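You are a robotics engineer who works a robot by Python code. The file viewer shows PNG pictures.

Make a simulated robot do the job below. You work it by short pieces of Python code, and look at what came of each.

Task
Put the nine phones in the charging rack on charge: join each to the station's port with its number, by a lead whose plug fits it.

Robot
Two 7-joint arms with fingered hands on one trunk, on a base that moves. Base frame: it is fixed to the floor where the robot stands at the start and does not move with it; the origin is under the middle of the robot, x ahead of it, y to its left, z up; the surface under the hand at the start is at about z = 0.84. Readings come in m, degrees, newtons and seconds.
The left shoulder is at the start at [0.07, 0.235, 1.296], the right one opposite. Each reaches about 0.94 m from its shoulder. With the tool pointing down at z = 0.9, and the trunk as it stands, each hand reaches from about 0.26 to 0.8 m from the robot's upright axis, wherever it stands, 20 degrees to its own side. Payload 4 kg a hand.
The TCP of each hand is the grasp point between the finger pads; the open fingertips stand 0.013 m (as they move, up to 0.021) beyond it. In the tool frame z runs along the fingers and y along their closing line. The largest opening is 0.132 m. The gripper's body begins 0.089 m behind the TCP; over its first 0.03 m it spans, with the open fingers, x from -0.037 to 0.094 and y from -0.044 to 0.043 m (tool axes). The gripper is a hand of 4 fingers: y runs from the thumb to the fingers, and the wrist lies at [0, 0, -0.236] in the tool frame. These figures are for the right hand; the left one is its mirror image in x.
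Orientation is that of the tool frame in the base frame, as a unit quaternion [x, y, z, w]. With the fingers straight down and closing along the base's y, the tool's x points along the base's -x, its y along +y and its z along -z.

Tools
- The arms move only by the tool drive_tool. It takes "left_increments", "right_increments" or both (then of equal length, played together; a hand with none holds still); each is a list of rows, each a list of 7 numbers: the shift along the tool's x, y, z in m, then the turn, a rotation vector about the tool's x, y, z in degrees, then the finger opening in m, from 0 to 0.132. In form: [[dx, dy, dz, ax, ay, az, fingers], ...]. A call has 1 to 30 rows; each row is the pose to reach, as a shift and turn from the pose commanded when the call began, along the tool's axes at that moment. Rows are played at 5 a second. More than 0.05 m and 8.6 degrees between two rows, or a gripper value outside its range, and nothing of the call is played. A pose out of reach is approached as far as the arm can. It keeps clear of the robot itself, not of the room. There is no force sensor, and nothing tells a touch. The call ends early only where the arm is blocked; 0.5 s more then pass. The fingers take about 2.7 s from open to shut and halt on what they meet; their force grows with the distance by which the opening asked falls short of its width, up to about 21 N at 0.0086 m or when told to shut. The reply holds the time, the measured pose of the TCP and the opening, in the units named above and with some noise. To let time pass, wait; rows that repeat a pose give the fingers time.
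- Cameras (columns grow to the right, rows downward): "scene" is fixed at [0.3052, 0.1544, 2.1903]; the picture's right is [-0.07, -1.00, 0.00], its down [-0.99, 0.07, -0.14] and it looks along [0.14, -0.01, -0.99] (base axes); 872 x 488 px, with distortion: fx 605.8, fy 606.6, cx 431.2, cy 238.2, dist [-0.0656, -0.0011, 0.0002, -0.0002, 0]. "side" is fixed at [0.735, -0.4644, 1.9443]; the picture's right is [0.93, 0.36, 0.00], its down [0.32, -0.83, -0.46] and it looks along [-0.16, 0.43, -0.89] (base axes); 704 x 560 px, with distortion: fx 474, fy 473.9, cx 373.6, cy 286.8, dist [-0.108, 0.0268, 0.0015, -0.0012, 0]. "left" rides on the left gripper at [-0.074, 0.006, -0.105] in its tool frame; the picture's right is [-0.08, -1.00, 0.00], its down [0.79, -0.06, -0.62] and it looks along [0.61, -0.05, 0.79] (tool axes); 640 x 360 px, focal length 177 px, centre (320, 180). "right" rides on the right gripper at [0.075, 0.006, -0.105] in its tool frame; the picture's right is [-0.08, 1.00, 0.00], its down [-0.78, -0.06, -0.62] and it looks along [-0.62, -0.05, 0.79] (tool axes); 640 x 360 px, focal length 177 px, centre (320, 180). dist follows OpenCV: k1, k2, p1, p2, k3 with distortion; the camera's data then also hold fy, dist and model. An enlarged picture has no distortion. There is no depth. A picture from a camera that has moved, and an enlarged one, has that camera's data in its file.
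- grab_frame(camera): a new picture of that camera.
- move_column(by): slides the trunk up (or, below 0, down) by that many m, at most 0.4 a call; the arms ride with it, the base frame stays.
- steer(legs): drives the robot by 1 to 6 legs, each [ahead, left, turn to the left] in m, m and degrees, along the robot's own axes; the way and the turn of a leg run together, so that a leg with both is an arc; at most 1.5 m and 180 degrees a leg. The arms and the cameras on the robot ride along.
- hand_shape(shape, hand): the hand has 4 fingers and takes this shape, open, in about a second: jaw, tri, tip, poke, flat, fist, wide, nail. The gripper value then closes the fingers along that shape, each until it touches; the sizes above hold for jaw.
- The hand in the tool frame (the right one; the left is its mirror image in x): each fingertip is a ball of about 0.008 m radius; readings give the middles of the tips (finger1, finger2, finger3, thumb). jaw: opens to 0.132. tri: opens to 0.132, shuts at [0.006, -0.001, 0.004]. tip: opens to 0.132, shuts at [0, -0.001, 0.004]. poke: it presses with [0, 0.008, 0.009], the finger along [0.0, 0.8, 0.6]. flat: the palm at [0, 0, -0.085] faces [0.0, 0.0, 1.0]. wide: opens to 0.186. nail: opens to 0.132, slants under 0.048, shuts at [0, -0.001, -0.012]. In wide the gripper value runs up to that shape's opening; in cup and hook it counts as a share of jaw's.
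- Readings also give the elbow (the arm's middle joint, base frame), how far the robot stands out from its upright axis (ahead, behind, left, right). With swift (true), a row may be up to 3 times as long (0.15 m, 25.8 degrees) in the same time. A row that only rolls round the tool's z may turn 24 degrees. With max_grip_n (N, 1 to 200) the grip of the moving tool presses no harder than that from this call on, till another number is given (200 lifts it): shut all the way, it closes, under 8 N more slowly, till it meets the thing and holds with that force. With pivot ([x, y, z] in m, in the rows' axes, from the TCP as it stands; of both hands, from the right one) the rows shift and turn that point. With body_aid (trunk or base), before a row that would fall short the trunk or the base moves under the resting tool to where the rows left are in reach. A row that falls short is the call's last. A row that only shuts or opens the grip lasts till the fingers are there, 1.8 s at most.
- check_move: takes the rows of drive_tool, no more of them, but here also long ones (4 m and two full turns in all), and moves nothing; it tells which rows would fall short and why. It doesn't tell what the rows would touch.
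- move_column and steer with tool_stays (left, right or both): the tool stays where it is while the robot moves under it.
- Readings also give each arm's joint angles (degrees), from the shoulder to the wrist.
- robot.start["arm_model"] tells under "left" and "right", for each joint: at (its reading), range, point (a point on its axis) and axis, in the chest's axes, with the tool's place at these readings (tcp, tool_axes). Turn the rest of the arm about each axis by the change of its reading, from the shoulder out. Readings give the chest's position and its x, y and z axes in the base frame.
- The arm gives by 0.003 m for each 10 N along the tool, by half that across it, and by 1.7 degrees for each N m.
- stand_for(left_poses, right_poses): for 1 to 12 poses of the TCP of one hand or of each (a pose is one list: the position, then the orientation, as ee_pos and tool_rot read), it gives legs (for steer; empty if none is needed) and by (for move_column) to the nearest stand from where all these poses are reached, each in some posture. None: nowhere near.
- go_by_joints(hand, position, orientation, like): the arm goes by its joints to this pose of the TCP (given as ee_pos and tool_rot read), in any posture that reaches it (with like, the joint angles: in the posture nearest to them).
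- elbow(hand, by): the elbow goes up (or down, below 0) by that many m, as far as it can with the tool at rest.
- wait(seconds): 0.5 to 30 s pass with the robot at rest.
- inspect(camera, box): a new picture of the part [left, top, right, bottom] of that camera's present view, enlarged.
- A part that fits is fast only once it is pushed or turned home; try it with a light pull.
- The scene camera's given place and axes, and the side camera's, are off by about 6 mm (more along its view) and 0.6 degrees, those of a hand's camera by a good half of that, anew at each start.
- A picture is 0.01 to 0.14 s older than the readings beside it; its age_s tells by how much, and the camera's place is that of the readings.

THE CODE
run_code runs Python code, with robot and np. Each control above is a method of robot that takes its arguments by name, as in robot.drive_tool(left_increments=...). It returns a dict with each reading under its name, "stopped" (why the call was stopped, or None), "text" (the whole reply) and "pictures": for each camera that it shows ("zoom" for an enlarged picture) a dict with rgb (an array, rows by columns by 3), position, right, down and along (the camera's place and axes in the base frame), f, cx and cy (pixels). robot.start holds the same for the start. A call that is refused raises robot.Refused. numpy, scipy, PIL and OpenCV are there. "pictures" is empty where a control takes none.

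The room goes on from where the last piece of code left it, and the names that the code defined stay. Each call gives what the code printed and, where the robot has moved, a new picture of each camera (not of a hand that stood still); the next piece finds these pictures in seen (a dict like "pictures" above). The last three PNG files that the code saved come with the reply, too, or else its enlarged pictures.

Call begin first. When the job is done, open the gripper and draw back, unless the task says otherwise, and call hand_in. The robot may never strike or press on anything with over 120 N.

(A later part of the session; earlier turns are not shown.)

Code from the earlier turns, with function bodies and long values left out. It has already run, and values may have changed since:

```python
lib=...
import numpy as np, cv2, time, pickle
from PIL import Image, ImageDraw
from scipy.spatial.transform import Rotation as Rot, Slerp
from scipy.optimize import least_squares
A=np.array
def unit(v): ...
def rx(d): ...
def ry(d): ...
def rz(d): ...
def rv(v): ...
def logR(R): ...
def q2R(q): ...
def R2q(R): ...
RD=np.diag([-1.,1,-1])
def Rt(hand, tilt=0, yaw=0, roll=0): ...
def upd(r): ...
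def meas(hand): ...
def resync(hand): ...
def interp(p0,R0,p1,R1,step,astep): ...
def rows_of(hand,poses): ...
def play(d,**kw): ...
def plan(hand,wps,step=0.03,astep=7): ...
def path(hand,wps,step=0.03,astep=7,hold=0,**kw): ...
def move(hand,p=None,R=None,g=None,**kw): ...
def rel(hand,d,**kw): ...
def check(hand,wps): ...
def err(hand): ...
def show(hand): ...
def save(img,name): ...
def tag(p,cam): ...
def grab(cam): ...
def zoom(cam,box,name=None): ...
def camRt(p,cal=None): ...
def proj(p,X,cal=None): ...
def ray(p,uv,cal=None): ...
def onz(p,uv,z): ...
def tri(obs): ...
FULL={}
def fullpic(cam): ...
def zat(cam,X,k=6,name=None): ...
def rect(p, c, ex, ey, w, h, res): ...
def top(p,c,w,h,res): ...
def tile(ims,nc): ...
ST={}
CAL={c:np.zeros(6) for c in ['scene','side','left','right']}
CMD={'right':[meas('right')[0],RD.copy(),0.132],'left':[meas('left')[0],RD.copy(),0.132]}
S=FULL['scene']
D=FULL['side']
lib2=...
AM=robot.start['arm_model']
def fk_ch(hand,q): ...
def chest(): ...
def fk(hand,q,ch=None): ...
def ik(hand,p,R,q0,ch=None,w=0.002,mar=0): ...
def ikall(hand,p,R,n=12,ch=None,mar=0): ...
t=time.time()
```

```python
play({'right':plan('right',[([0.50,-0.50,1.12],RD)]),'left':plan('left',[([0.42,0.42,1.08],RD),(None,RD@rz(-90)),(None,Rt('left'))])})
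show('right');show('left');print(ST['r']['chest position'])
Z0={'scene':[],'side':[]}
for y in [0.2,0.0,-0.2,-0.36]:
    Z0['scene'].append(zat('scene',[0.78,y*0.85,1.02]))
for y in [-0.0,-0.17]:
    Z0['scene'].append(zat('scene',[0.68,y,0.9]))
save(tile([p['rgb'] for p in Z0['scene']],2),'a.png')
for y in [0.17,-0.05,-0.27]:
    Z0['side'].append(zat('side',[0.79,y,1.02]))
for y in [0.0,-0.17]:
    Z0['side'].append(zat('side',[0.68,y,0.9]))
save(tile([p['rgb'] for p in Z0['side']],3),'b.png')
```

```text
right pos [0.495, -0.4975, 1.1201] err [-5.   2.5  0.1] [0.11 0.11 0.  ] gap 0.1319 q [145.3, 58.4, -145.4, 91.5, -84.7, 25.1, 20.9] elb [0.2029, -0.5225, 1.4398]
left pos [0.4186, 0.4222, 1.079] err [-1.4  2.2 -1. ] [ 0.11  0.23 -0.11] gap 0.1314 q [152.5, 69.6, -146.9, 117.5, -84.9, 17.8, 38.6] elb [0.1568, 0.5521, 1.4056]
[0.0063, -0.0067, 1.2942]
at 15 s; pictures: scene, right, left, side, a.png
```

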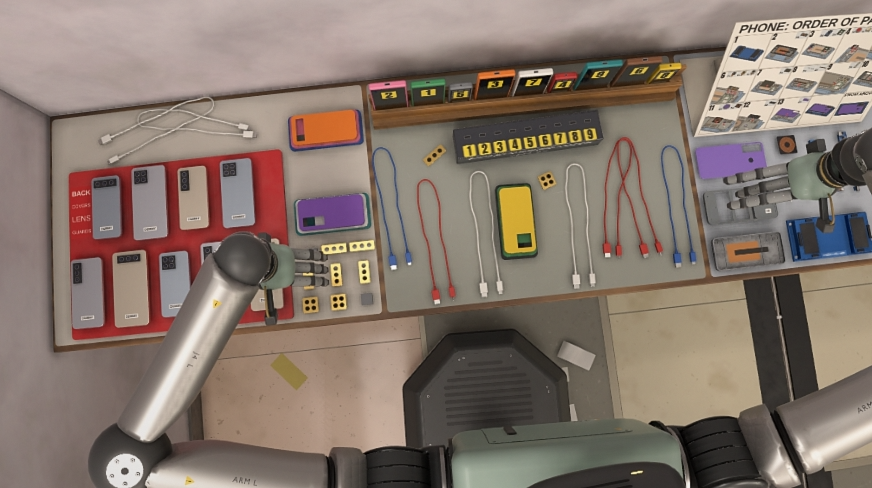

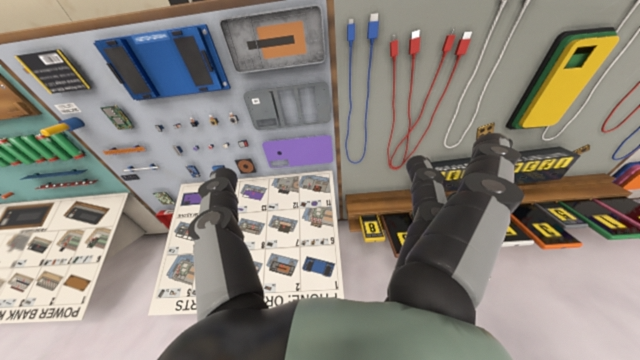

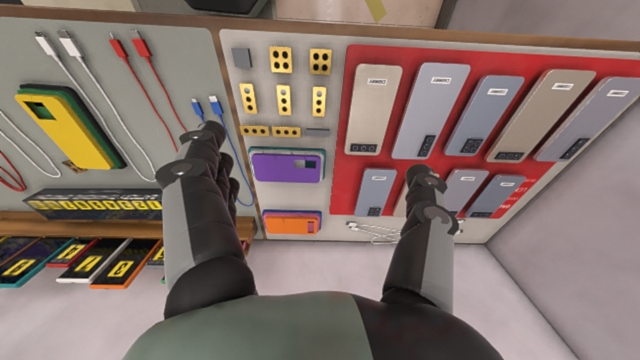

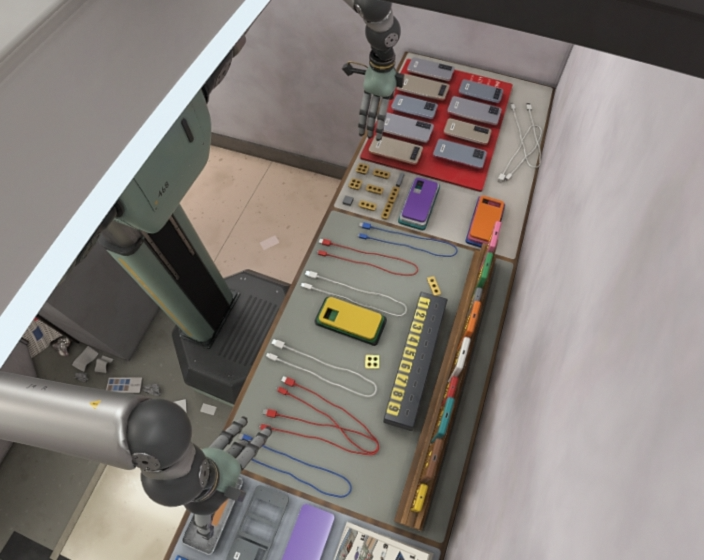

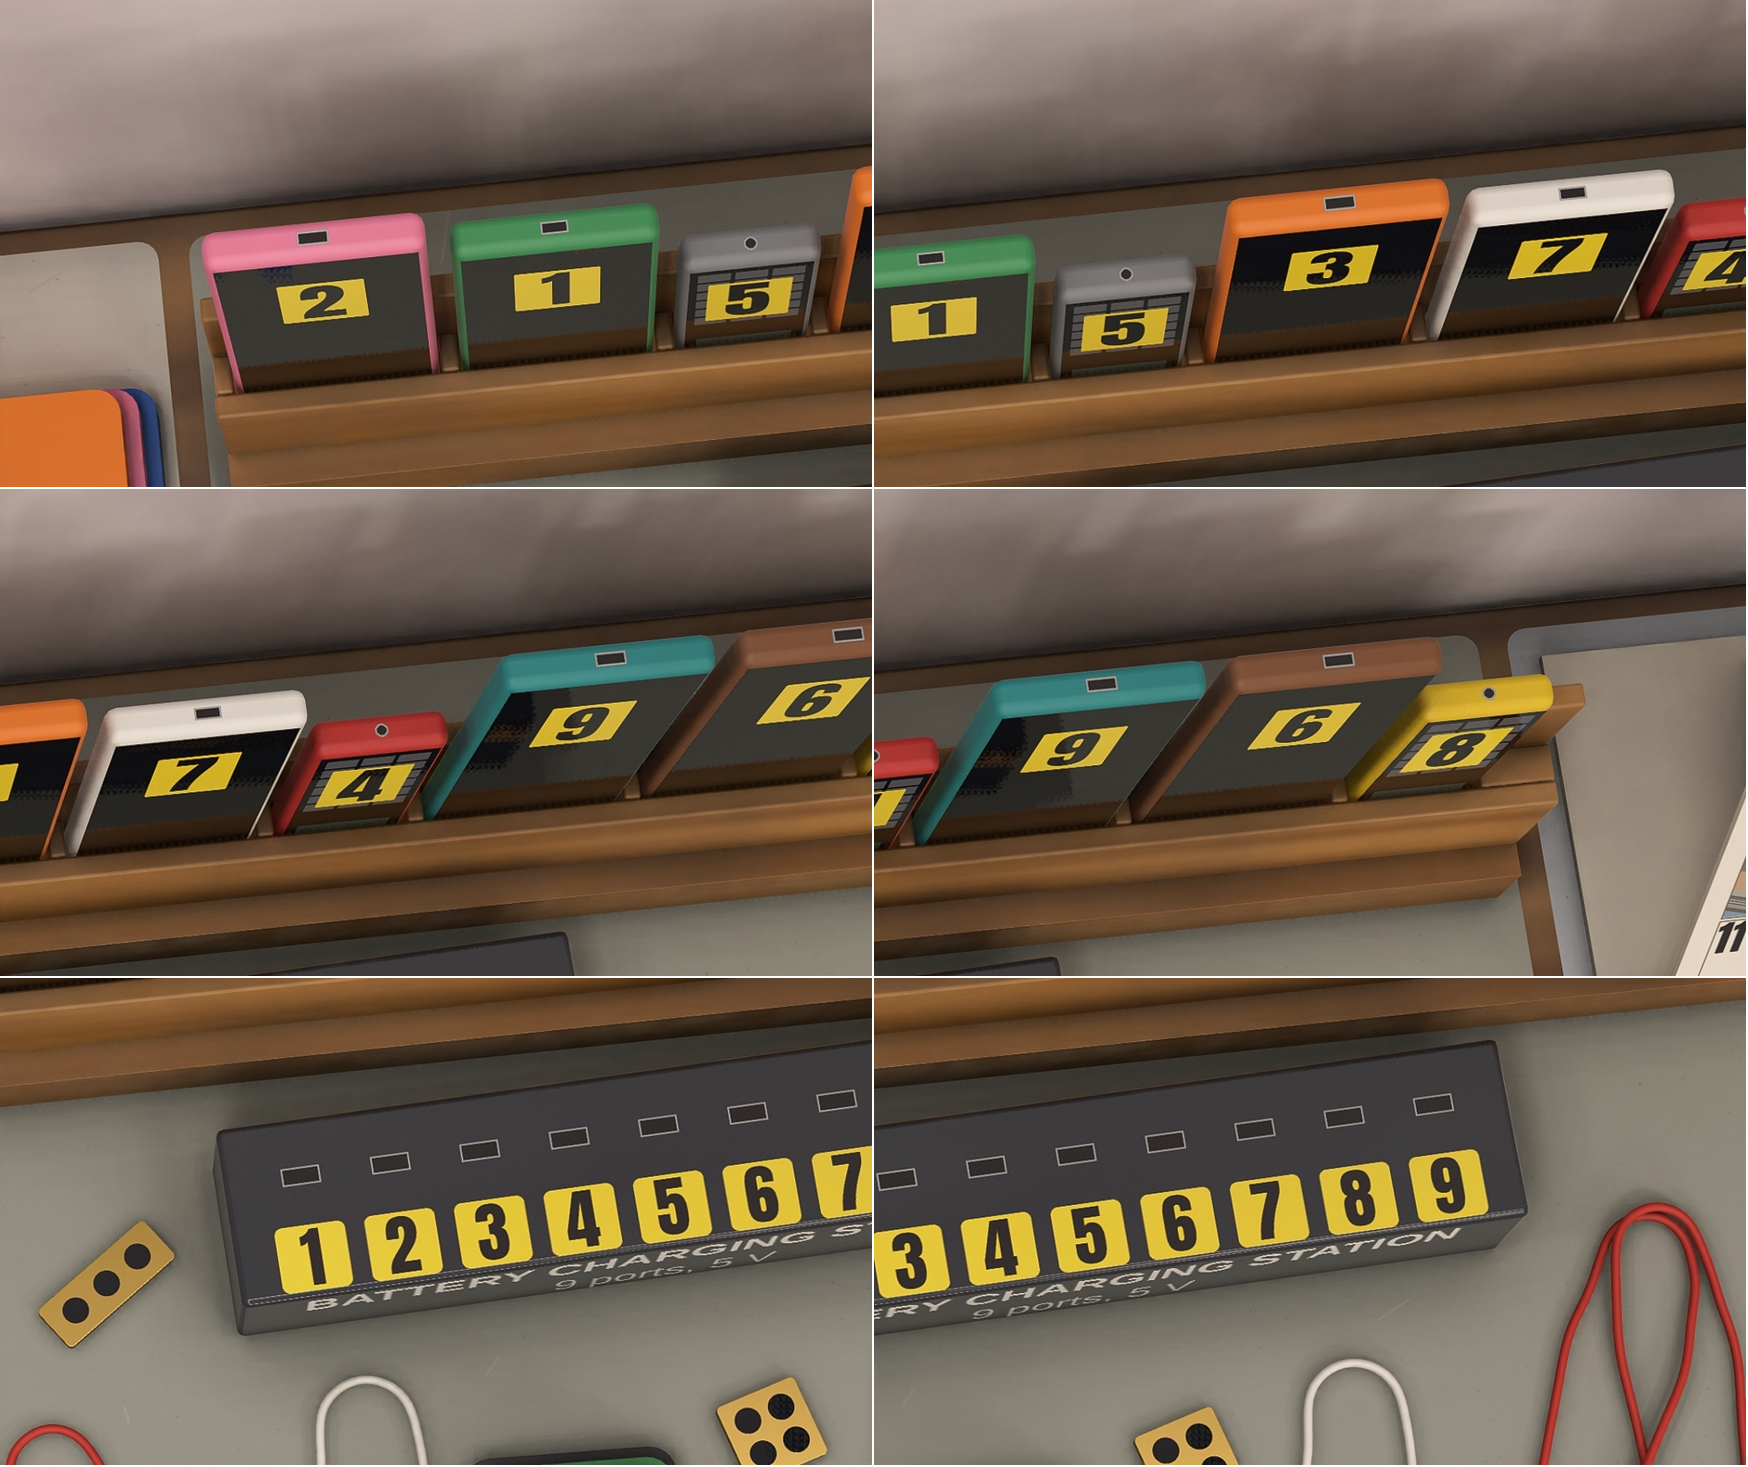

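View /workdir/runs/start0/b.png

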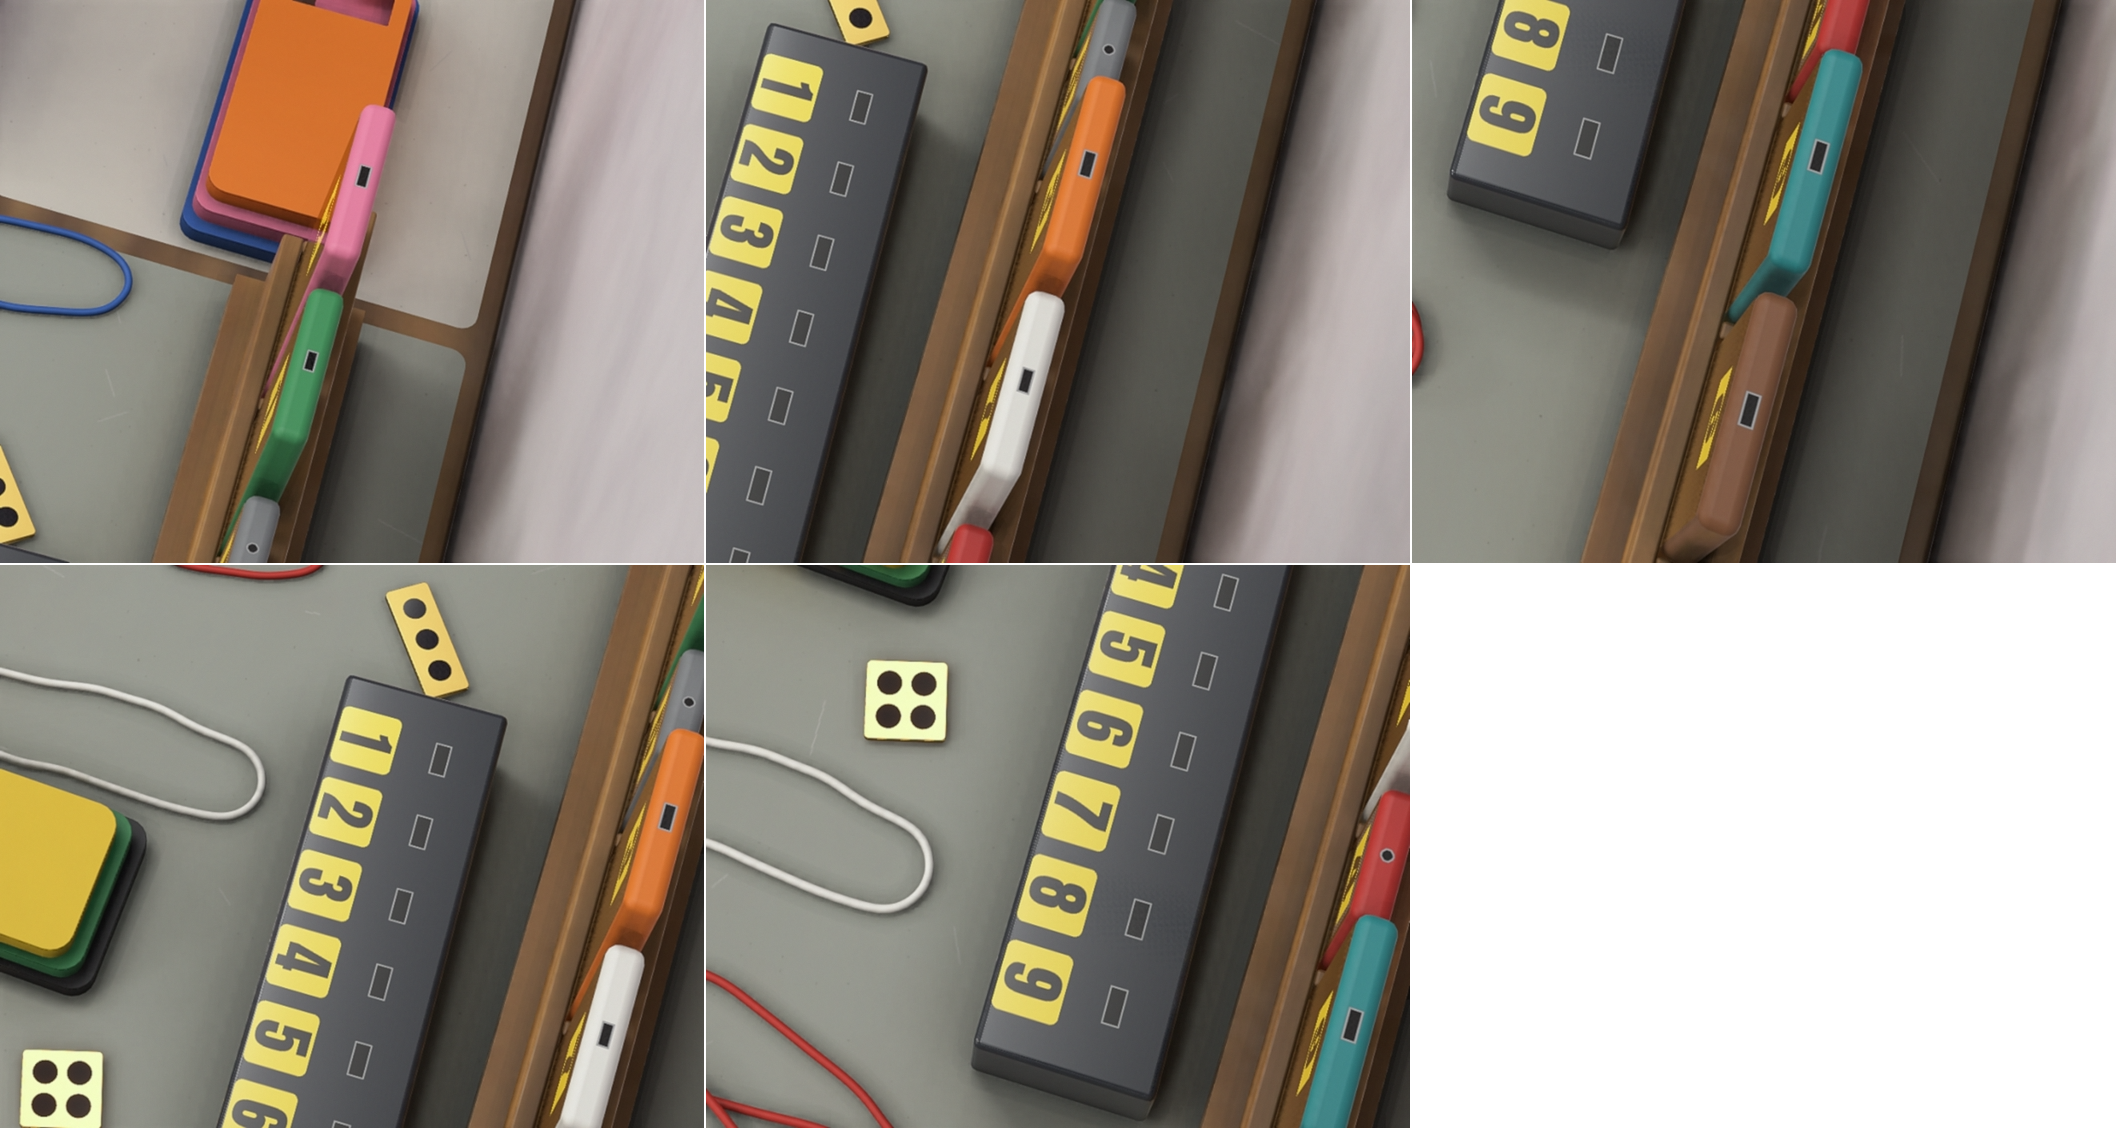

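```python
Z0['side'].append(zat('side',[0.79,-0.36,1.0],name='c.png'))
s=Z0['scene'];d=Z0['side']
pk={'ph2':[(s[0],(312,237)),(d[0],(363,176))],'ph1':[(s[0],(554,227)),(d[0],(310,360))],'ph5':[(s[0],(750,243)),(d[0],(252,548))],
'ph3':[(s[1],(465,203)),(d[1],(381,164))],'ph7':[(s[1],(699,193)),(d[1],(320,381))],'ph4':[(s[2],(381,241)),(d[4],(681,290))],
'ph9':[(s[2],(610,170)),(d[2],(406,156))],'ph6':[(s[3],(464,171)),(d[2],(337,411))],
'st1':[(s[4],(300,197)),(d[3],(440,195))],'st9':[(s[5],(559,126)),(d[2],(175,138))],
'la':[(s[4],(75,332)),(d[3],(415,43))],'lb':[(s[4],(106,305)),(d[3],(427,74))],'lc':[(s[4],(137,278)),(d[3],(439,105))],
'ma':[(s[4],(747,442)),(d[4],(183,118))],'mb':[(s[4],(781,429)),(d[4],(218,119))],'mc':[(s[4],(763,475)),(d[4],(182,151))],'md':[(s[4],(796,462)),(d[4],(217,152))]}
F={}
for k,v in pk.items():
    F[k],e=tri(v); print(k,F[k],e)
F['ph8']=onz(s[3],(615,204),F['ph4'][2]);print(F['ph8'])
for i in range(2,9): F['st%d'%i]=F['st1']+(F['st9']-F['st1'])*(i-1)/8
PL0=[zat('scene',[0.38,y,0.87]) for y in [0.17,-0.02,-0.32]]
save(tile([p['rgb'] for p in PL0],1),'a.png')
```

```text
ph2 [0.7815 0.2121 1.0334] [0.74, 0.74]
ph1 [0.7838 0.13   1.0226] [0.51, 0.51]
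ph5 [0.786  0.0612 0.9911] [0.17, 0.17]
ph3 [ 0.7887 -0.0098  1.0347] [0.01, 0.01]
ph7 [ 0.7914 -0.0917  1.0242] [0.07, 0.07]
ph4 [ 0.7932 -0.1599  0.9936] [0.54, 0.54]
ph9 [ 0.7958 -0.2305  1.0377] [0.63, 0.63]
ph6 [ 0.7985 -0.3138  1.0387] [0.97, 0.97]
st1 [0.7023 0.0488 0.9001] [0.55, 0.55]
st9 [ 0.7213 -0.2207  0.9037] [0.18, 0.18]
la [0.6681 0.1358 0.858 ] [1.19, 1.19]
lb [0.6778 0.1231 0.8579] [1.01, 1.01]
lc [0.6874 0.1104 0.8582] [0.82, 0.82]
ma [ 0.5997 -0.1198  0.8669] [6.19, 6.19]
mb [ 0.6077 -0.1252  0.8823] [2.46, 2.46]
mc [ 0.5967 -0.1275  0.8399] [1.07, 1.07]
md [ 0.6048 -0.1327  0.8561] [7.58, 7.58]
[ 0.8026 -0.3848  0.9936]
at 15 s; pictures: c.png, a.png
```

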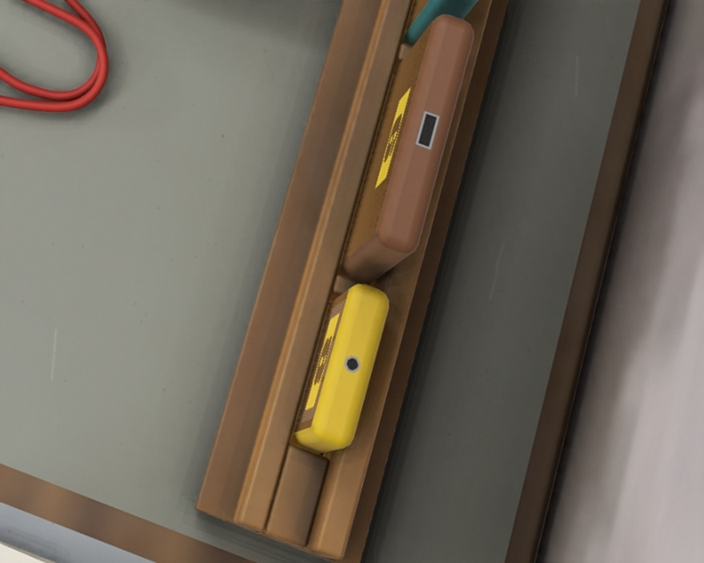

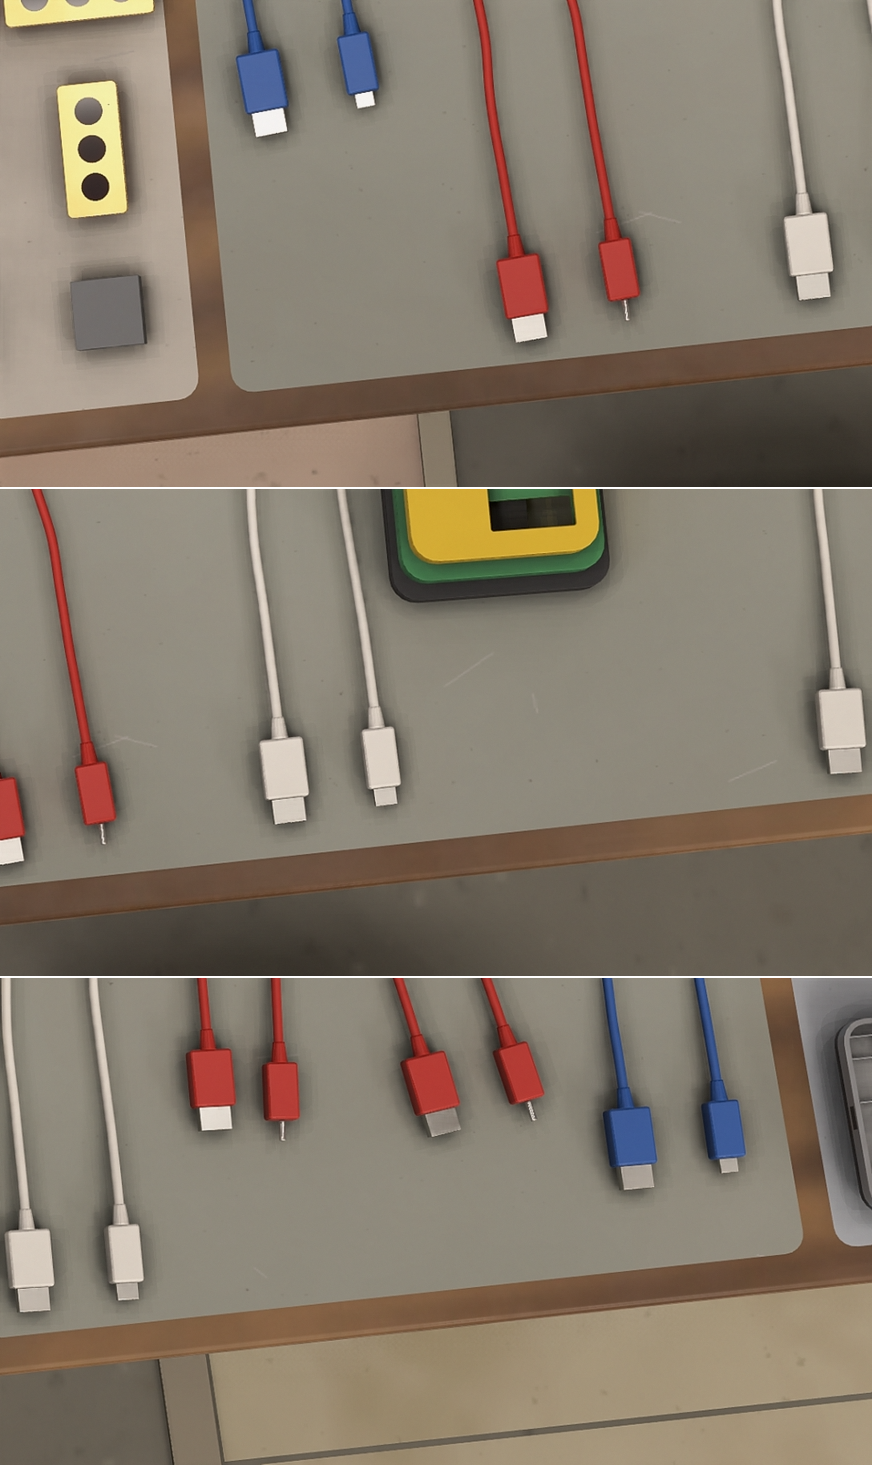

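```python
for k,a,b in [('ma',(747,442),(218,119)),('mb',(781,429),(217,152)),('mc',(763,475),(183,118)),('md',(796,462),(182,151))]:
    F[k],e=tri([(s[4],a),(d[4],b)]); print(k,F[k],e)
F['ph8'],e=tri([(s[3],(615,204)),(Z0['side'][5],(352,364))]);print(F['ph8'],e)
poses=[([0.68,-0.30,1.13],Rt('right',0,0)),([0.70,-0.17,1.14],Rt('right',20,0)),([0.66,-0.10,1.02],Rt('right',0,20)),([0.66,-0.02,1.00],Rt('right',35,0)),([0.70,0.05,1.13],Rt('right',-10,30)),([0.70,-0.08,1.14],Rt('right',-15,-35)),([0.67,-0.19,0.99],Rt('right',25,0))]
print(check('right',poses))
HP=[]
def shoot(hand,keys=None):
    upd(robot.wait(seconds=0.5))
    p=grab(hand); out=[]; todo=[]
    for k in (keys or F):
        Rc,t=camRt(p); 
        if (F[k]-t)@Rc[:,2]<0.03: continue
        u,v=proj(p,F[k])
        if 15<u<625 and 15<v<345: todo.append((k,u,v))
    todo.sort(key=lambda a:a[1])
    while todo:
        k,u,v=todo[0]; w,h=160,90
        l=np.clip(u-22,0,640-w); t=np.clip(v-h/2,0,360-h)
        z=zoom(hand,[l,t,l+w,t+h]); z['pose_id']=len(HP); out.append(z)
        todo=[a for a in todo[1:] if not(l+12<a[1]<l+w-12 and t+12<a[2]<t+h-12)]
    HP.append((p,out)); return p,out
move('right',*poses[0]); show('right'); t=time.time()
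p,o=shoot('right'); print(len(o),time.time()-t)
save(tile([p['rgb']]+[z['rgb'] for z in o],2),'a.png')
```

```text
ma [ 0.6067 -0.1173  0.8611] [0.58, 0.58]
mb [ 0.6111 -0.1305  0.8613] [0.81, 0.81]
mc [ 0.5935 -0.1221  0.8615] [0.63, 0.63]
md [ 0.5979 -0.1351  0.8612] [0.78, 0.78]
[ 0.8001 -0.3835  0.9976] [0.97, 0.97]
right hand would fall short: row 5, 6, 7 (row 5: joint 2 at its end (1 is at the shoulder); short by 0.049 m and 17.0 degrees; another posture of the arm reaches the last pose; with body_aid the robot looks for a place from which the rows are in reach)
right fingertips at the last pose, as now bent (base frame): [[0.642, -0.087, 0.991], [0.67, -0.115, 0.986], [0.684, -0.086, 1.011], [0.67, -0.265, 0.987]]
right pos [0.6795, -0.2994, 1.1283] err [-0.5  0.6 -1.7] [0.11 0.11 0.  ] gap 0.1319 q [120.4, 17.4, -138.3, 53.9, -77.2, 44.9, 29.1] elb [0.3733, -0.3213, 1.4463]
7 6.985356330871582
at 18 s; pictures: scene, right, side, a.png
```

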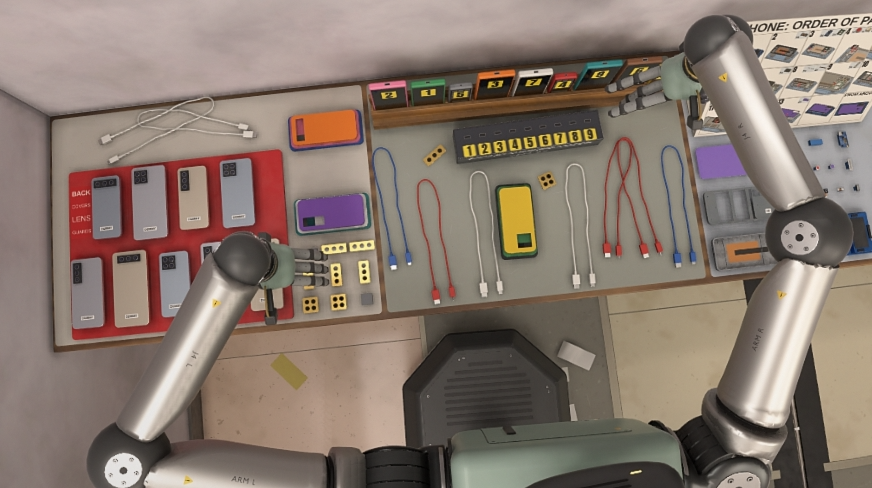

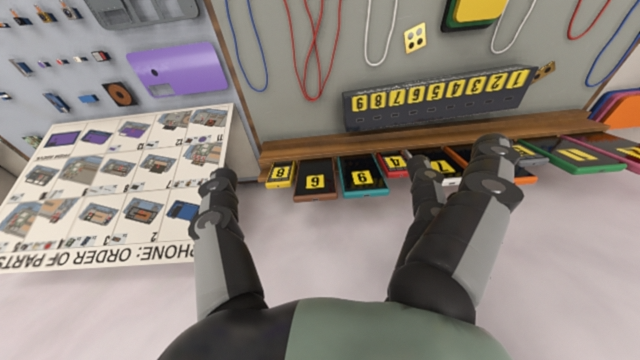

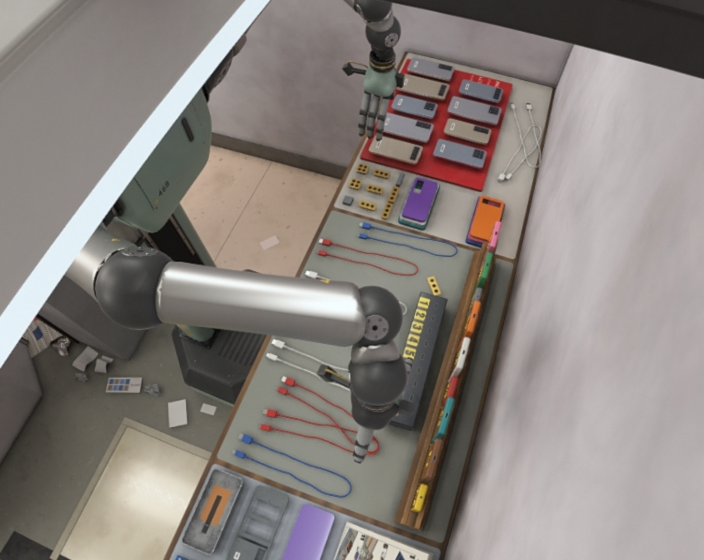

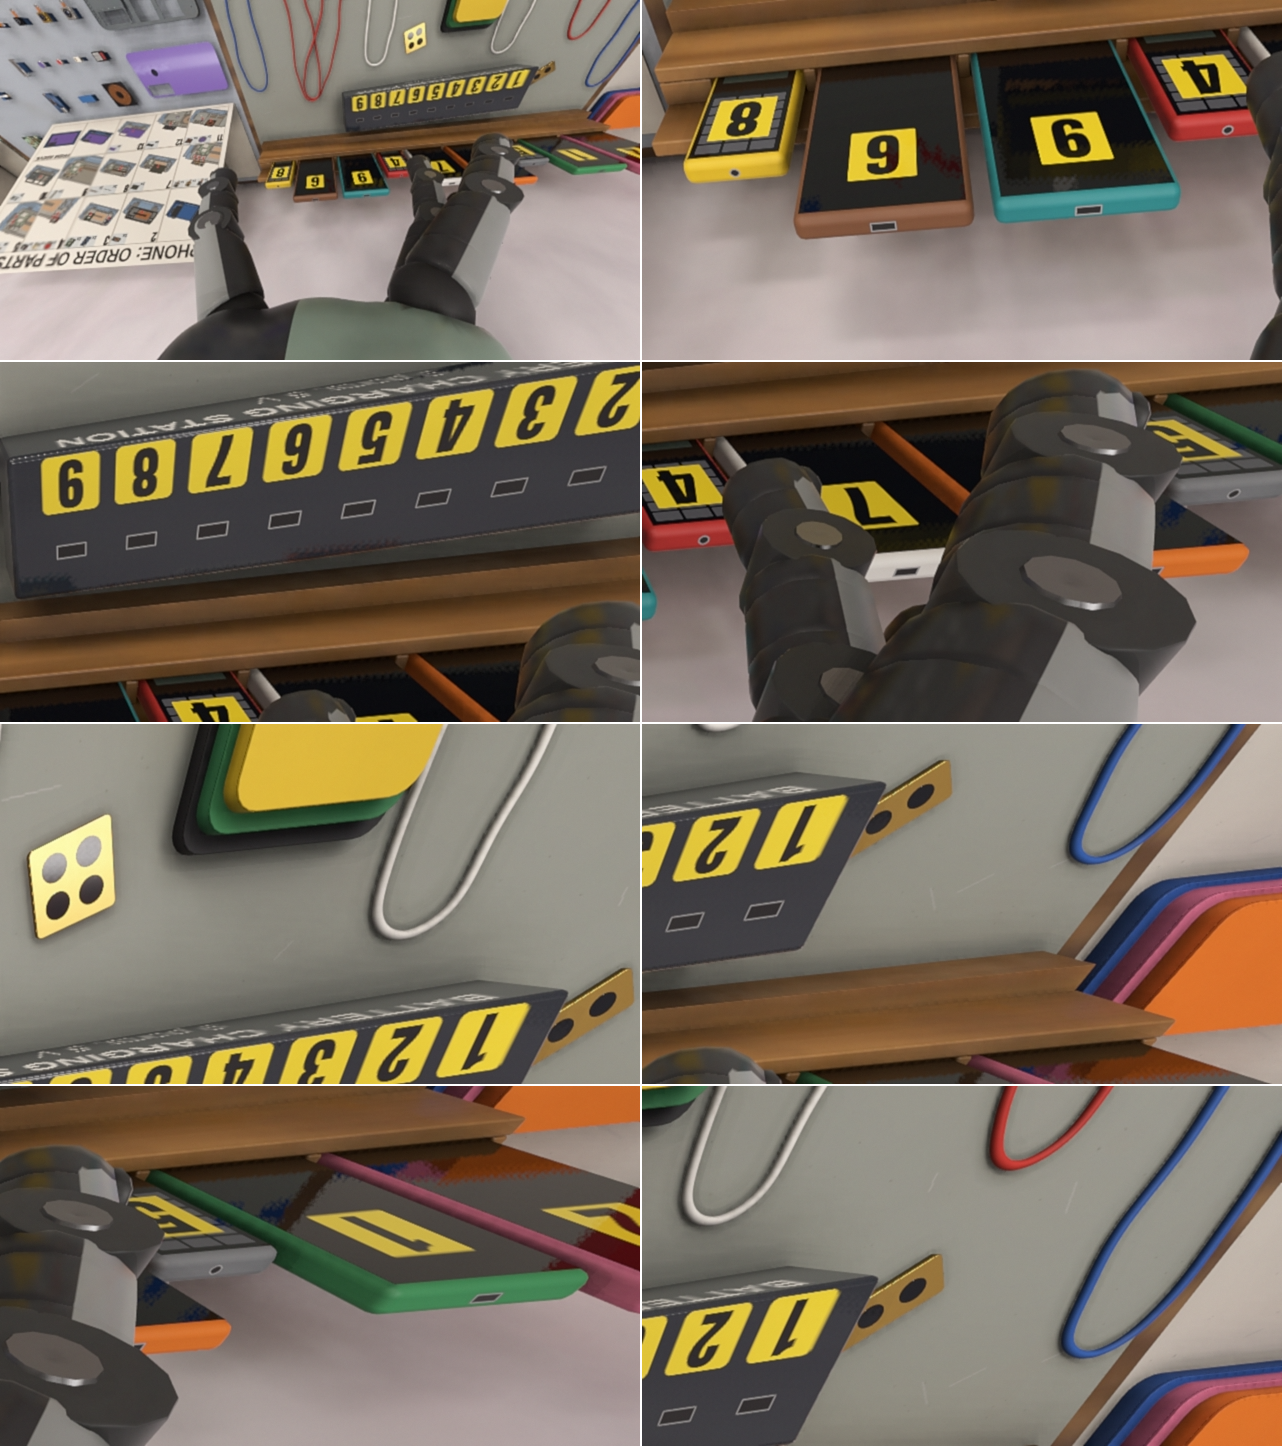

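```python
def ok(hand,wps): 
    t=check(hand,wps).split('\n')[0]
    if 'every row' not in t: print(hand,t)
    return 'every row' in t
poses=[([0.70,-0.17,1.14],Rt('right',20,0)),([0.66,-0.10,1.02],Rt('right',0,20)),([0.66,-0.02,1.00],Rt('right',35,0)),([0.70,0.02,1.10],Rt('right',30,25)),([0.68,-0.10,1.10],Rt('right',0,-35)),([0.67,-0.19,0.99],Rt('right',25,0)),([0.72,-0.30,1.10],Rt('right',40,0)),([0.55,-0.25,1.00],Rt('right',-10,0))]
for ps in poses:
    if ok('right',[ps]):
        move('right',*ps); p,o=shoot('right'); show('right')
move('right',[0.52,-0.40,1.08],Rt('right'))
poses=[([0.62,0.20,1.12],Rt('left',0,0)),([0.70,0.17,1.12],Rt('left',30,0)),([0.66,0.08,1.02],Rt('left',0,-20)),([0.66,0.0,1.00],Rt('left',35,0)),([0.70,-0.02,1.10],Rt('left',30,-25)),([0.68,0.10,1.10],Rt('left',0,35)),([0.55,0.15,1.00],Rt('left',-10,0))]
for ps in poses:
    if ok('left',[ps]):
        move('left',*ps); p,o=shoot('left'); show('left')
move('left',[0.45,0.40,1.08],Rt('left'))
save(tile([p['rgb'][::2,::2] for p,o in HP],4),'a.png')
```

```text
right pos [0.6975, -0.1684, 1.1384] err [-2.5  1.6 -1.6] [ 0.27  0.3  -0.19] gap 0.1319 q [122.4, 21.9, -120.5, 80.3, -66.3, 15.6, 58.7] elb [0.36, -0.3414, 1.4613]
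right pos [0.6566, -0.0982, 1.0195] err [-3.4  1.8 -0.5] [-0.13  0.09 -0.19] gap 0.1319 q [110.7, 5.2, -127.5, 63.4, -66.9, 33.5, 38.4] elb [0.4029, -0.2459, 1.3994]
right pos [0.658, -0.019, 0.9988] err [-2.   1.  -1.2] [0.11 0.2  0.03] gap 0.1319 q [107.9, 8.1, -119.3, 93.7, -59.2, -19.1, 84.7] elb [0.4102, -0.261, 1.3879]
right pos [0.6974, 0.0218, 1.0988] err [-2.6  1.8 -1.2] [-0.07  0.17  0.11] gap 0.1319 q [115.3, 9.7, -116.1, 81.6, -51.9, 4.9, 51.2] elb [0.3896, -0.2668, 1.4287]
right pos [0.6794, -0.0985, 1.1004] err [-0.6  1.5  0.4] [ 0.07 -0.14 -0.02] gap 0.1319 q [113.9, -1.1, -128.5, 47.7, -77.7, 43.0, 80.2] elb [0.3939, -0.2057, 1.4218]
right pos [0.6676, -0.1889, 0.9885] err [-2.4  1.1 -1.5] [ 0.07  0.29 -0.34] gap 0.1319 q [110.4, 29.8, -124.5, 95.3, -53.9, -7.2, 64.5] elb [0.371, -0.3856, 1.3878]
right pos [0.7176, -0.3, 1.1008] err [-2.4  0.   0.8] [-0.19  0.12  0.18] gap 0.1319 q [117.6, 48.0, -120.6, 98.5, -51.5, -13.9, 47.7] elb [0.3005, -0.4759, 1.399]
right pos [0.5489, -0.2492, 1.0004] err [-1.1  0.8  0.4] [-0.   0.1 -0. ] gap 0.1319 q [111.2, 31.9, -122.5, 87.5, -76.5, 26.4, 51.3] elb [0.3632, -0.3989, 1.392]
left pos [0.6187, 0.2014, 1.1194] err [-1.3  1.4 -0.6] [ 0.11  0.23 -0.23] gap 0.1314 q [126.2, 21.7, -130.9, 80.2, -70.4, 37.1, 52.6] elb [0.3505, 0.3406, 1.4787]
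left pos [0.6993, 0.1707, 1.1198] err [-0.7  0.7 -0.2] [ 0.05 -0.02  0.25] gap 0.1314 q [123.6, 28.3, -124.0, 93.8, -57.3, 0.9, 65.1] elb [0.3454, 0.3758, 1.4555]
left pos [0.6616, 0.0822, 1.0176] err [ 1.6  2.2 -2.4] [ 0.3  -0.29 -0.15] gap 0.1314 q [110.8, 4.2, -129.2, 62.6, -64.5, 34.8, 39.3] elb [0.4039, 0.235, 1.4001]
left pos [0.6599, 0.0026, 0.9978] err [-0.1  2.6 -2.2] [ 0.11 -0.02  0.03] gap 0.1315 q [107.6, 7.3, -119.4, 92.6, -58.8, -19.0, 84.7] elb [0.4085, 0.2516, 1.3841]
left pos [0.7011, -0.0167, 1.0996] err [ 1.1  3.3 -0.4] [-0.06 -0.05 -0.26] gap 0.1315 q [115.6, 12.2, -116.9, 83.0, -50.5, 4.8, 50.3] elb [0.3881, 0.2844, 1.4312]
left pos [0.6803, 0.1004, 1.0998] err [ 0.3  0.4 -0.2] [-0.11 -0.03  0.17] gap 0.1315 q [114.1, 1.4, -127.9, 49.3, -77.3, 42.2, 79.8] elb [0.3978, 0.2206, 1.4161]
left pos [0.5496, 0.1518, 0.9987] err [-0.4  1.8 -1.3] [-0.11 -0.02  0.01] gap 0.1315 q [113.0, 21.3, -125.8, 87.8, -67.9, 31.1, 63.1] elb [0.3844, 0.3381, 1.4074]
at 58 s; pictures: scene, right, left, side, a.png
```

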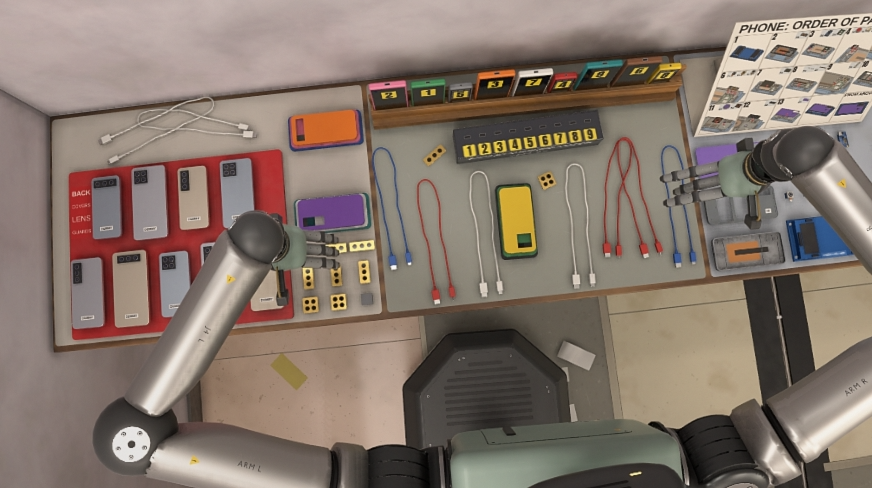

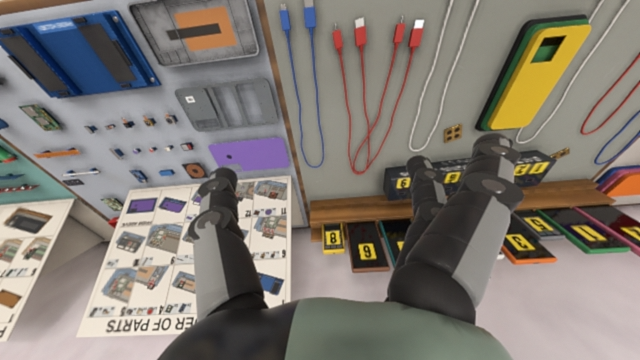

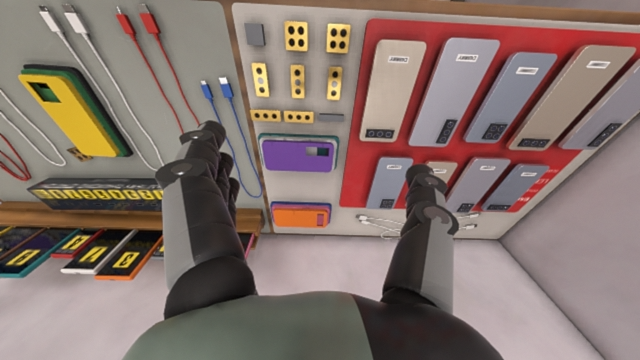

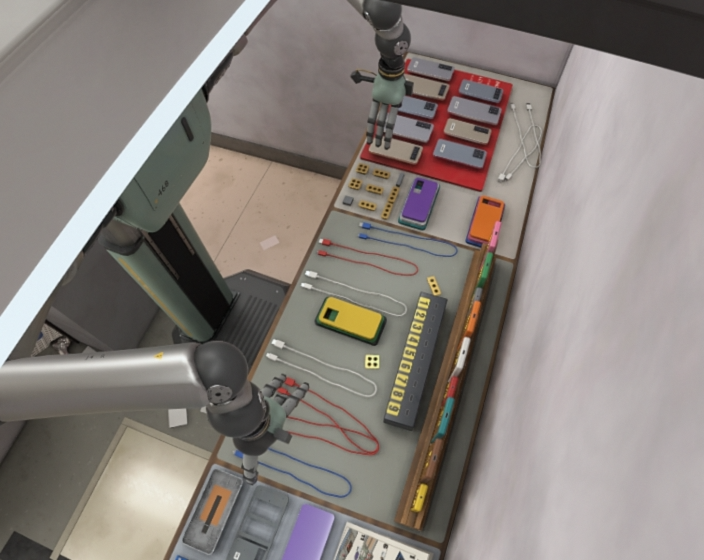

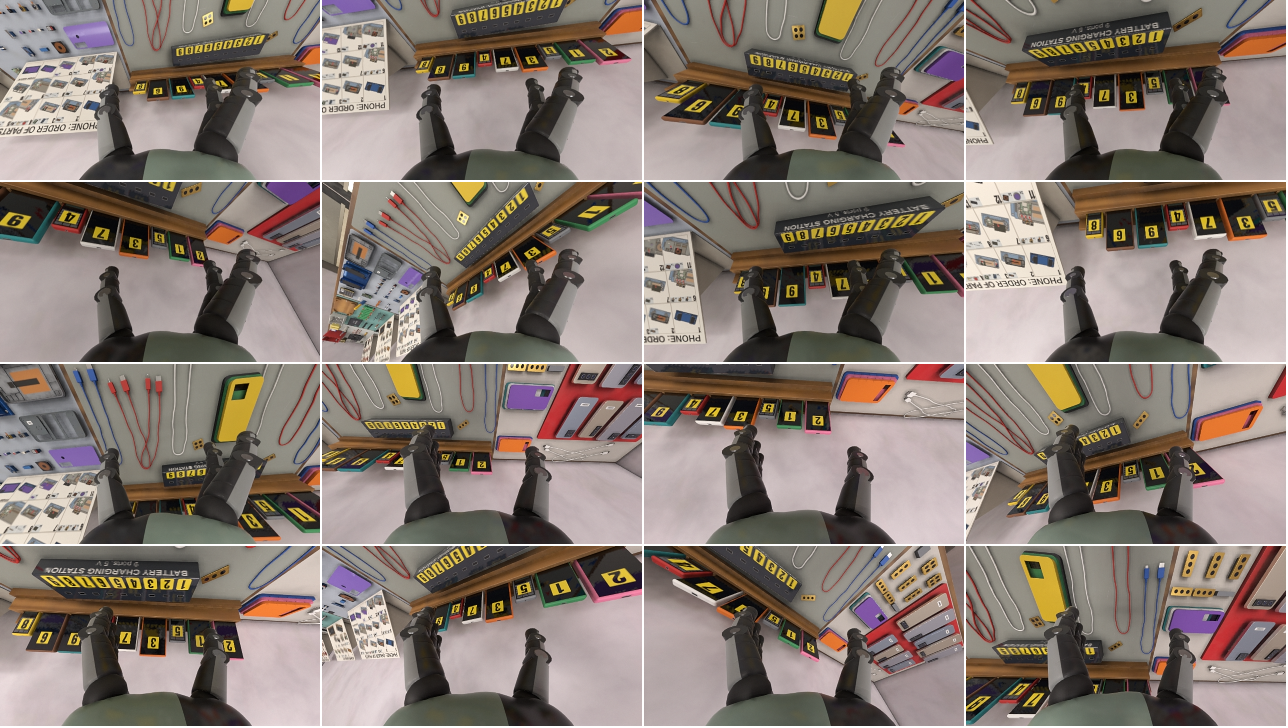

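```python
def gray(a): return a.astype(np.float32)@A([0.33,0.34,0.33],np.float32)
def inside(p,X,m=8):
    Rc,t=camRt(p)
    if (X-t)@Rc[:,2]<0.03: return False
    u,v=proj(p,X); H,W=p['rgb'].shape[:2]; return m<u<W-m and m<v<H-m
def fsize(k):
    if k.startswith('st'): return (0.019,0.011)
    if k in('ph4','ph5','ph8'): return (0.0065,0.0065)
    if k.startswith('ph'): return (0.0135,0.0075)
    return (0.0125,0.0125)
def peak(M):
    j,i=np.unravel_index(np.argmax(M),M.shape); di=dj=0
    if 0<i<M.shape[1]-1: di=0.5*(M[j,i-1]-M[j,i+1])/(M[j,i-1]-2*M[j,i]+M[j,i+1]-1e-12)
    if 0<j<M.shape[0]-1: dj=0.5*(M[j-1,i]-M[j+1,i])/(M[j-1,i]-2*M[j,i]+M[j+1,i]-1e-12)
    return i+di-(M.shape[1]-1)/2, j+dj-(M.shape[0]-1)/2, M[j,i]
RES=0.0001
def hp(g): return g-cv2.GaussianBlur(g,(0,0),10)
def patch(p,X,w,h):
    g=hp(gray(top(p,X,w+0.006,h+0.006,RES))); return g[30:-30,30:-30]
def match(p,X,T,s):
    h,w=T.shape; G=patch(p,X,(w-1)*RES+2*s,(h-1)*RES+2*s)
    i,j,c=peak(cv2.matchTemplate(np.ascontiguousarray(G),np.ascontiguousarray(T),cv2.TM_CCOEFF_NORMED))
    return X+A([-j*RES,-i*RES,0]),c
TPL={}
for k in F:
    c=[p for p in Z0['scene'] if inside(p,F[k],30)]
    if not c: c=[p for p in Z0['scene'] if inside(p,F[k],5)]
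    p=c[0]; X=F[k].copy()
    for it in range(3):
        T=patch(p,X,*fsize(k))[::-1,::-1]; Y,cc=match(p,X,T,0.002); X=(X+Y)/2
    T=patch(p,X,*fsize(k)); TPL[k]=(T+T[::-1,::-1])/2
ALLP=Z0['scene']+Z0['side']+[z for p,o in HP for z in o]
def collect(s,thr):
    OB=[]
    for p in ALLP:
        for k in F:
            if inside(p,F[k],22):
                Rc,t=camRt(p); dd=unit(t-F[k])
                if dd[2]<0.3: continue
                Y,c=match(p,F[k],TPL[k],s)
                if c>thr: OB.append((p,k,proj(p,Y),c,Y-F[k]))
    return OB
OB=collect(0.009,0.7); print(len(OB))
from collections import Counter
print(Counter(o[1] for o in OB)); print(Counter(o[0].get('pose_id',o[0]['cam']) for o in OB))
def BA(OB):
    ks=list(F); cams=['scene','side','right','left']; NP=len(HP)
    groups={}
    for o in OB: groups.setdefault(id(o[0]),[]).append(o)
    G=[(g[0][0],[ks.index(o[1]) for o in g],A([o[2] for o in g])) for g in groups.values()]
    def unpack(x): return x[:3*len(ks)].reshape(-1,3),x[3*len(ks):3*len(ks)+24].reshape(4,6),x[3*len(ks)+24:].reshape(-1,6)
    sp=A([0.0006]*3+[0.002]*3); sc=A([[0.008]*3+[0.012]*3]*2+[[0.004]*3+[0.007]*3]*2)
    def f(x,raw=False):
        P,C,N=unpack(x); out=[]
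        for p,ix,uv in G:
            c=C[cams.index(p['cam'])]+(N[p['pose_id']] if 'pose_id' in p else 0)
            out.append(((proj(p,P[ix],{p['cam']:c})-uv)/0.4).ravel())
        if raw: return np.concatenate(out)*0.4
        return np.concatenate(out+[(C/sc).ravel(),(N/sp).ravel()])
    x0=np.r_[A([F[k] for k in ks]).ravel(),A([CAL[c] for c in cams]).ravel(),np.zeros(6*NP)]
    s=least_squares(f,x0,loss='soft_l1',x_scale=0.001,max_nfev=25)
    P,C,N=unpack(s.x); r=f(s.x,True)
    print('res px median',np.median(abs(r)),'90%',np.percentile(abs(r),90))
    for i,k in enumerate(ks): F[k]=P[i].copy()
    for i,c in enumerate(cams): CAL[c]=C[i].copy(); print(c,C[i][:3]*1000,np.degrees(C[i][3:]))
    print('pose noise',N[:,:3].std(0)*1000,np.degrees(N[:,3:].std(0)))
    return N,s
t=time.time(); N,sol=BA(OB); print(time.time()-t)
for k in F: print(k,F[k])
```

```text
145
Counter({'ph5': 10, 'ph7': 10, 'st4': 10, 'st1': 8, 'st2': 8, 'st3': 8, 'st5': 8, 'st6': 8, 'st7': 7, 'ph1': 6, 'ph2': 5, 'ph4': 5, 'ma': 5, 'mb': 5, 'st9': 5, 'st8': 5, 'ph9': 4, 'ph6': 4, 'la': 4, 'lb': 4, 'lc': 4, 'md': 4, 'ph3': 3, 'ph8': 3, 'mc': 2})
Counter({'side': 41, 'scene': 34, 5: 18, 1: 11, 4: 9, 14: 8, 9: 7, 11: 7, 13: 4, 0: 3, 10: 3})
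res px median 0.12942998716809484 90% 0.4506603793423482
scene [-0.1614 -0.8578  4.7063] [ 0.098  -0.0527  0.3423]
side [ 2.4161 -2.2617  1.4126] [-0.1606 -0.0938 -0.0381]
right [-0.1818  2.9539 -9.4347] [ 0.0918  0.0961 -0.0176]
left [ -1.1978   3.5973 -10.1532] [ 0.1248 -0.0932  0.0054]
pose noise [1.294  1.6752 2.3415] [0.0523 0.0524 0.0579]
13.711915731430054
ph2 [0.7824 0.2105 1.0349]
ph1 [0.7849 0.1289 1.0232]
ph5 [0.7869 0.0604 0.992 ]
ph3 [ 0.7895 -0.0102  1.0354]
ph7 [ 0.792  -0.0915  1.0243]
ph4 [ 0.7939 -0.1597  0.9931]
ph9 [ 0.7964 -0.2303  1.0367]
ph6 [ 0.7989 -0.3134  1.0373]
st1 [0.7035 0.0483 0.9002]
st9 [ 0.7221 -0.2205  0.901 ]
la [0.6697 0.135  0.8579]
lb [0.6794 0.1224 0.8579]
lc [0.6889 0.11   0.8577]
ma [ 0.6077 -0.117   0.8594]
mb [ 0.6122 -0.13    0.8592]
mc [ 0.5951 -0.122   0.8613]
md [ 0.5994 -0.1345  0.8598]
ph8 [ 0.8007 -0.3833  0.9948]
st2 [0.7058 0.0146 0.9003]
st3 [ 0.7082 -0.0189  0.9004]
st4 [ 0.7105 -0.0525  0.9004]
st5 [ 0.7128 -0.0861  0.9005]
st6 [ 0.7151 -0.1198  0.9008]
st7 [ 0.7175 -0.1534  0.9008]
st8 [ 0.7198 -0.187   0.9008]
at 58 s; pictures: none, as the robot has not moved
```

```python
for it in range(2):
    OB=collect(0.010,0.62); print(len(OB))
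    print(Counter(o[0].get('pose_id',o[0]['cam']) for o in OB))
    N,sol=BA(OB)
print(np.c_[N[:,:3]*1000,np.degrees(N[:,3:])].round(2))
ims=[]
for i,(p,o) in enumerate(HP):
    row=[]
    for k in ['st2','st5','st8','ph3','ph9','ph1']:
        c=[z for z in o if inside(z,F[k],15)]
        im=top(c[0],F[k],0.04,0.024,0.0002) if c else np.zeros((121,201,3),np.uint8)
        im[60,:]=[255,0,0]; im[:,100]=[255,0,0]; row.append(im)
    ims+=row
save(tile(ims,6),'a.png')
```

```text
334
Counter({'side': 42, 'scene': 35, 0: 33, 5: 29, 2: 24, 1: 22, 9: 19, 11: 17, 13: 16, 4: 14, 3: 13, 14: 13, 8: 12, 12: 12, 15: 12, 6: 10, 10: 6, 7: 5})
res px median 0.24297032774120453 90% 1.8467555075227666
scene [-0.0819 -1.417   6.0612] [ 0.1064 -0.0541  0.3651]
side [ 2.36   -2.4414  1.7438] [-0.2078 -0.0655 -0.0598]
right [  1.8065   3.7768 -11.7826] [ 0.0594  0.0867 -0.045 ]
left [ -1.1589   5.4006 -10.1482] [ 0.2451 -0.0713  0.0547]
pose noise [1.3877 2.4483 1.2444] [0.046  0.0342 0.0323]
338
Counter({'side': 43, 'scene': 35, 0: 34, 5: 29, 2: 24, 1: 22, 9: 19, 11: 17, 13: 16, 4: 14, 3: 13, 14: 13, 8: 12, 15: 12, 6: 11, 12: 11, 7: 7, 10: 6})
res px median 0.18407919824375085 90% 1.202630236167554
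scene [-0.1019 -1.801   6.8483] [ 0.11   -0.0507  0.3674]
side [ 2.1208 -2.7418  2.1466] [-0.2568 -0.0336 -0.0874]
right [  1.8751   3.7323 -11.6121] [ 0.0651  0.0831 -0.0231]
left [-1.3381  5.9112 -9.4589] [ 0.3225 -0.0509  0.0892]
pose noise [1.3041 2.2786 1.2851] [0.0416 0.0277 0.0264]
[[ 1.23 -2.48 -1.69  0.04 -0.02  0.04]
 [-0.29 -0.16 -0.09  0.    0.   -0.01]
 [ 0.76 -1.3  -0.77  0.02 -0.02  0.05]
 [-0.67  3.27  1.74 -0.05  0.03 -0.05]
 [-0.2   1.67  1.56 -0.02  0.01 -0.01]
 [-3.16 -2.55 -0.71  0.04 -0.04 -0.02]
 [-0.38  1.86 -1.5  -0.02  0.02  0.01]
 [ 1.08  2.45  2.28 -0.05 -0.    0.02]
 [ 1.51 -2.71 -0.42  0.05  0.03 -0.  ]
 [-1.08 -2.6  -0.27  0.07 -0.04 -0.01]
 [-0.16  1.81  2.22 -0.04  0.04 -0.04]
 [-0.98 -1.68 -0.71  0.05 -0.02  0.05]
 [ 0.13  3.81  1.17 -0.05  0.01  0.  ]
 [-0.96  2.51  0.48 -0.04 -0.02  0.  ]
 [ 2.79 -1.55 -0.96  0.04  0.06  0.02]
 [ 0.3  -1.55 -1.2   0.04 -0.01  0.  ]]
at 58 s; pictures: a.png
```

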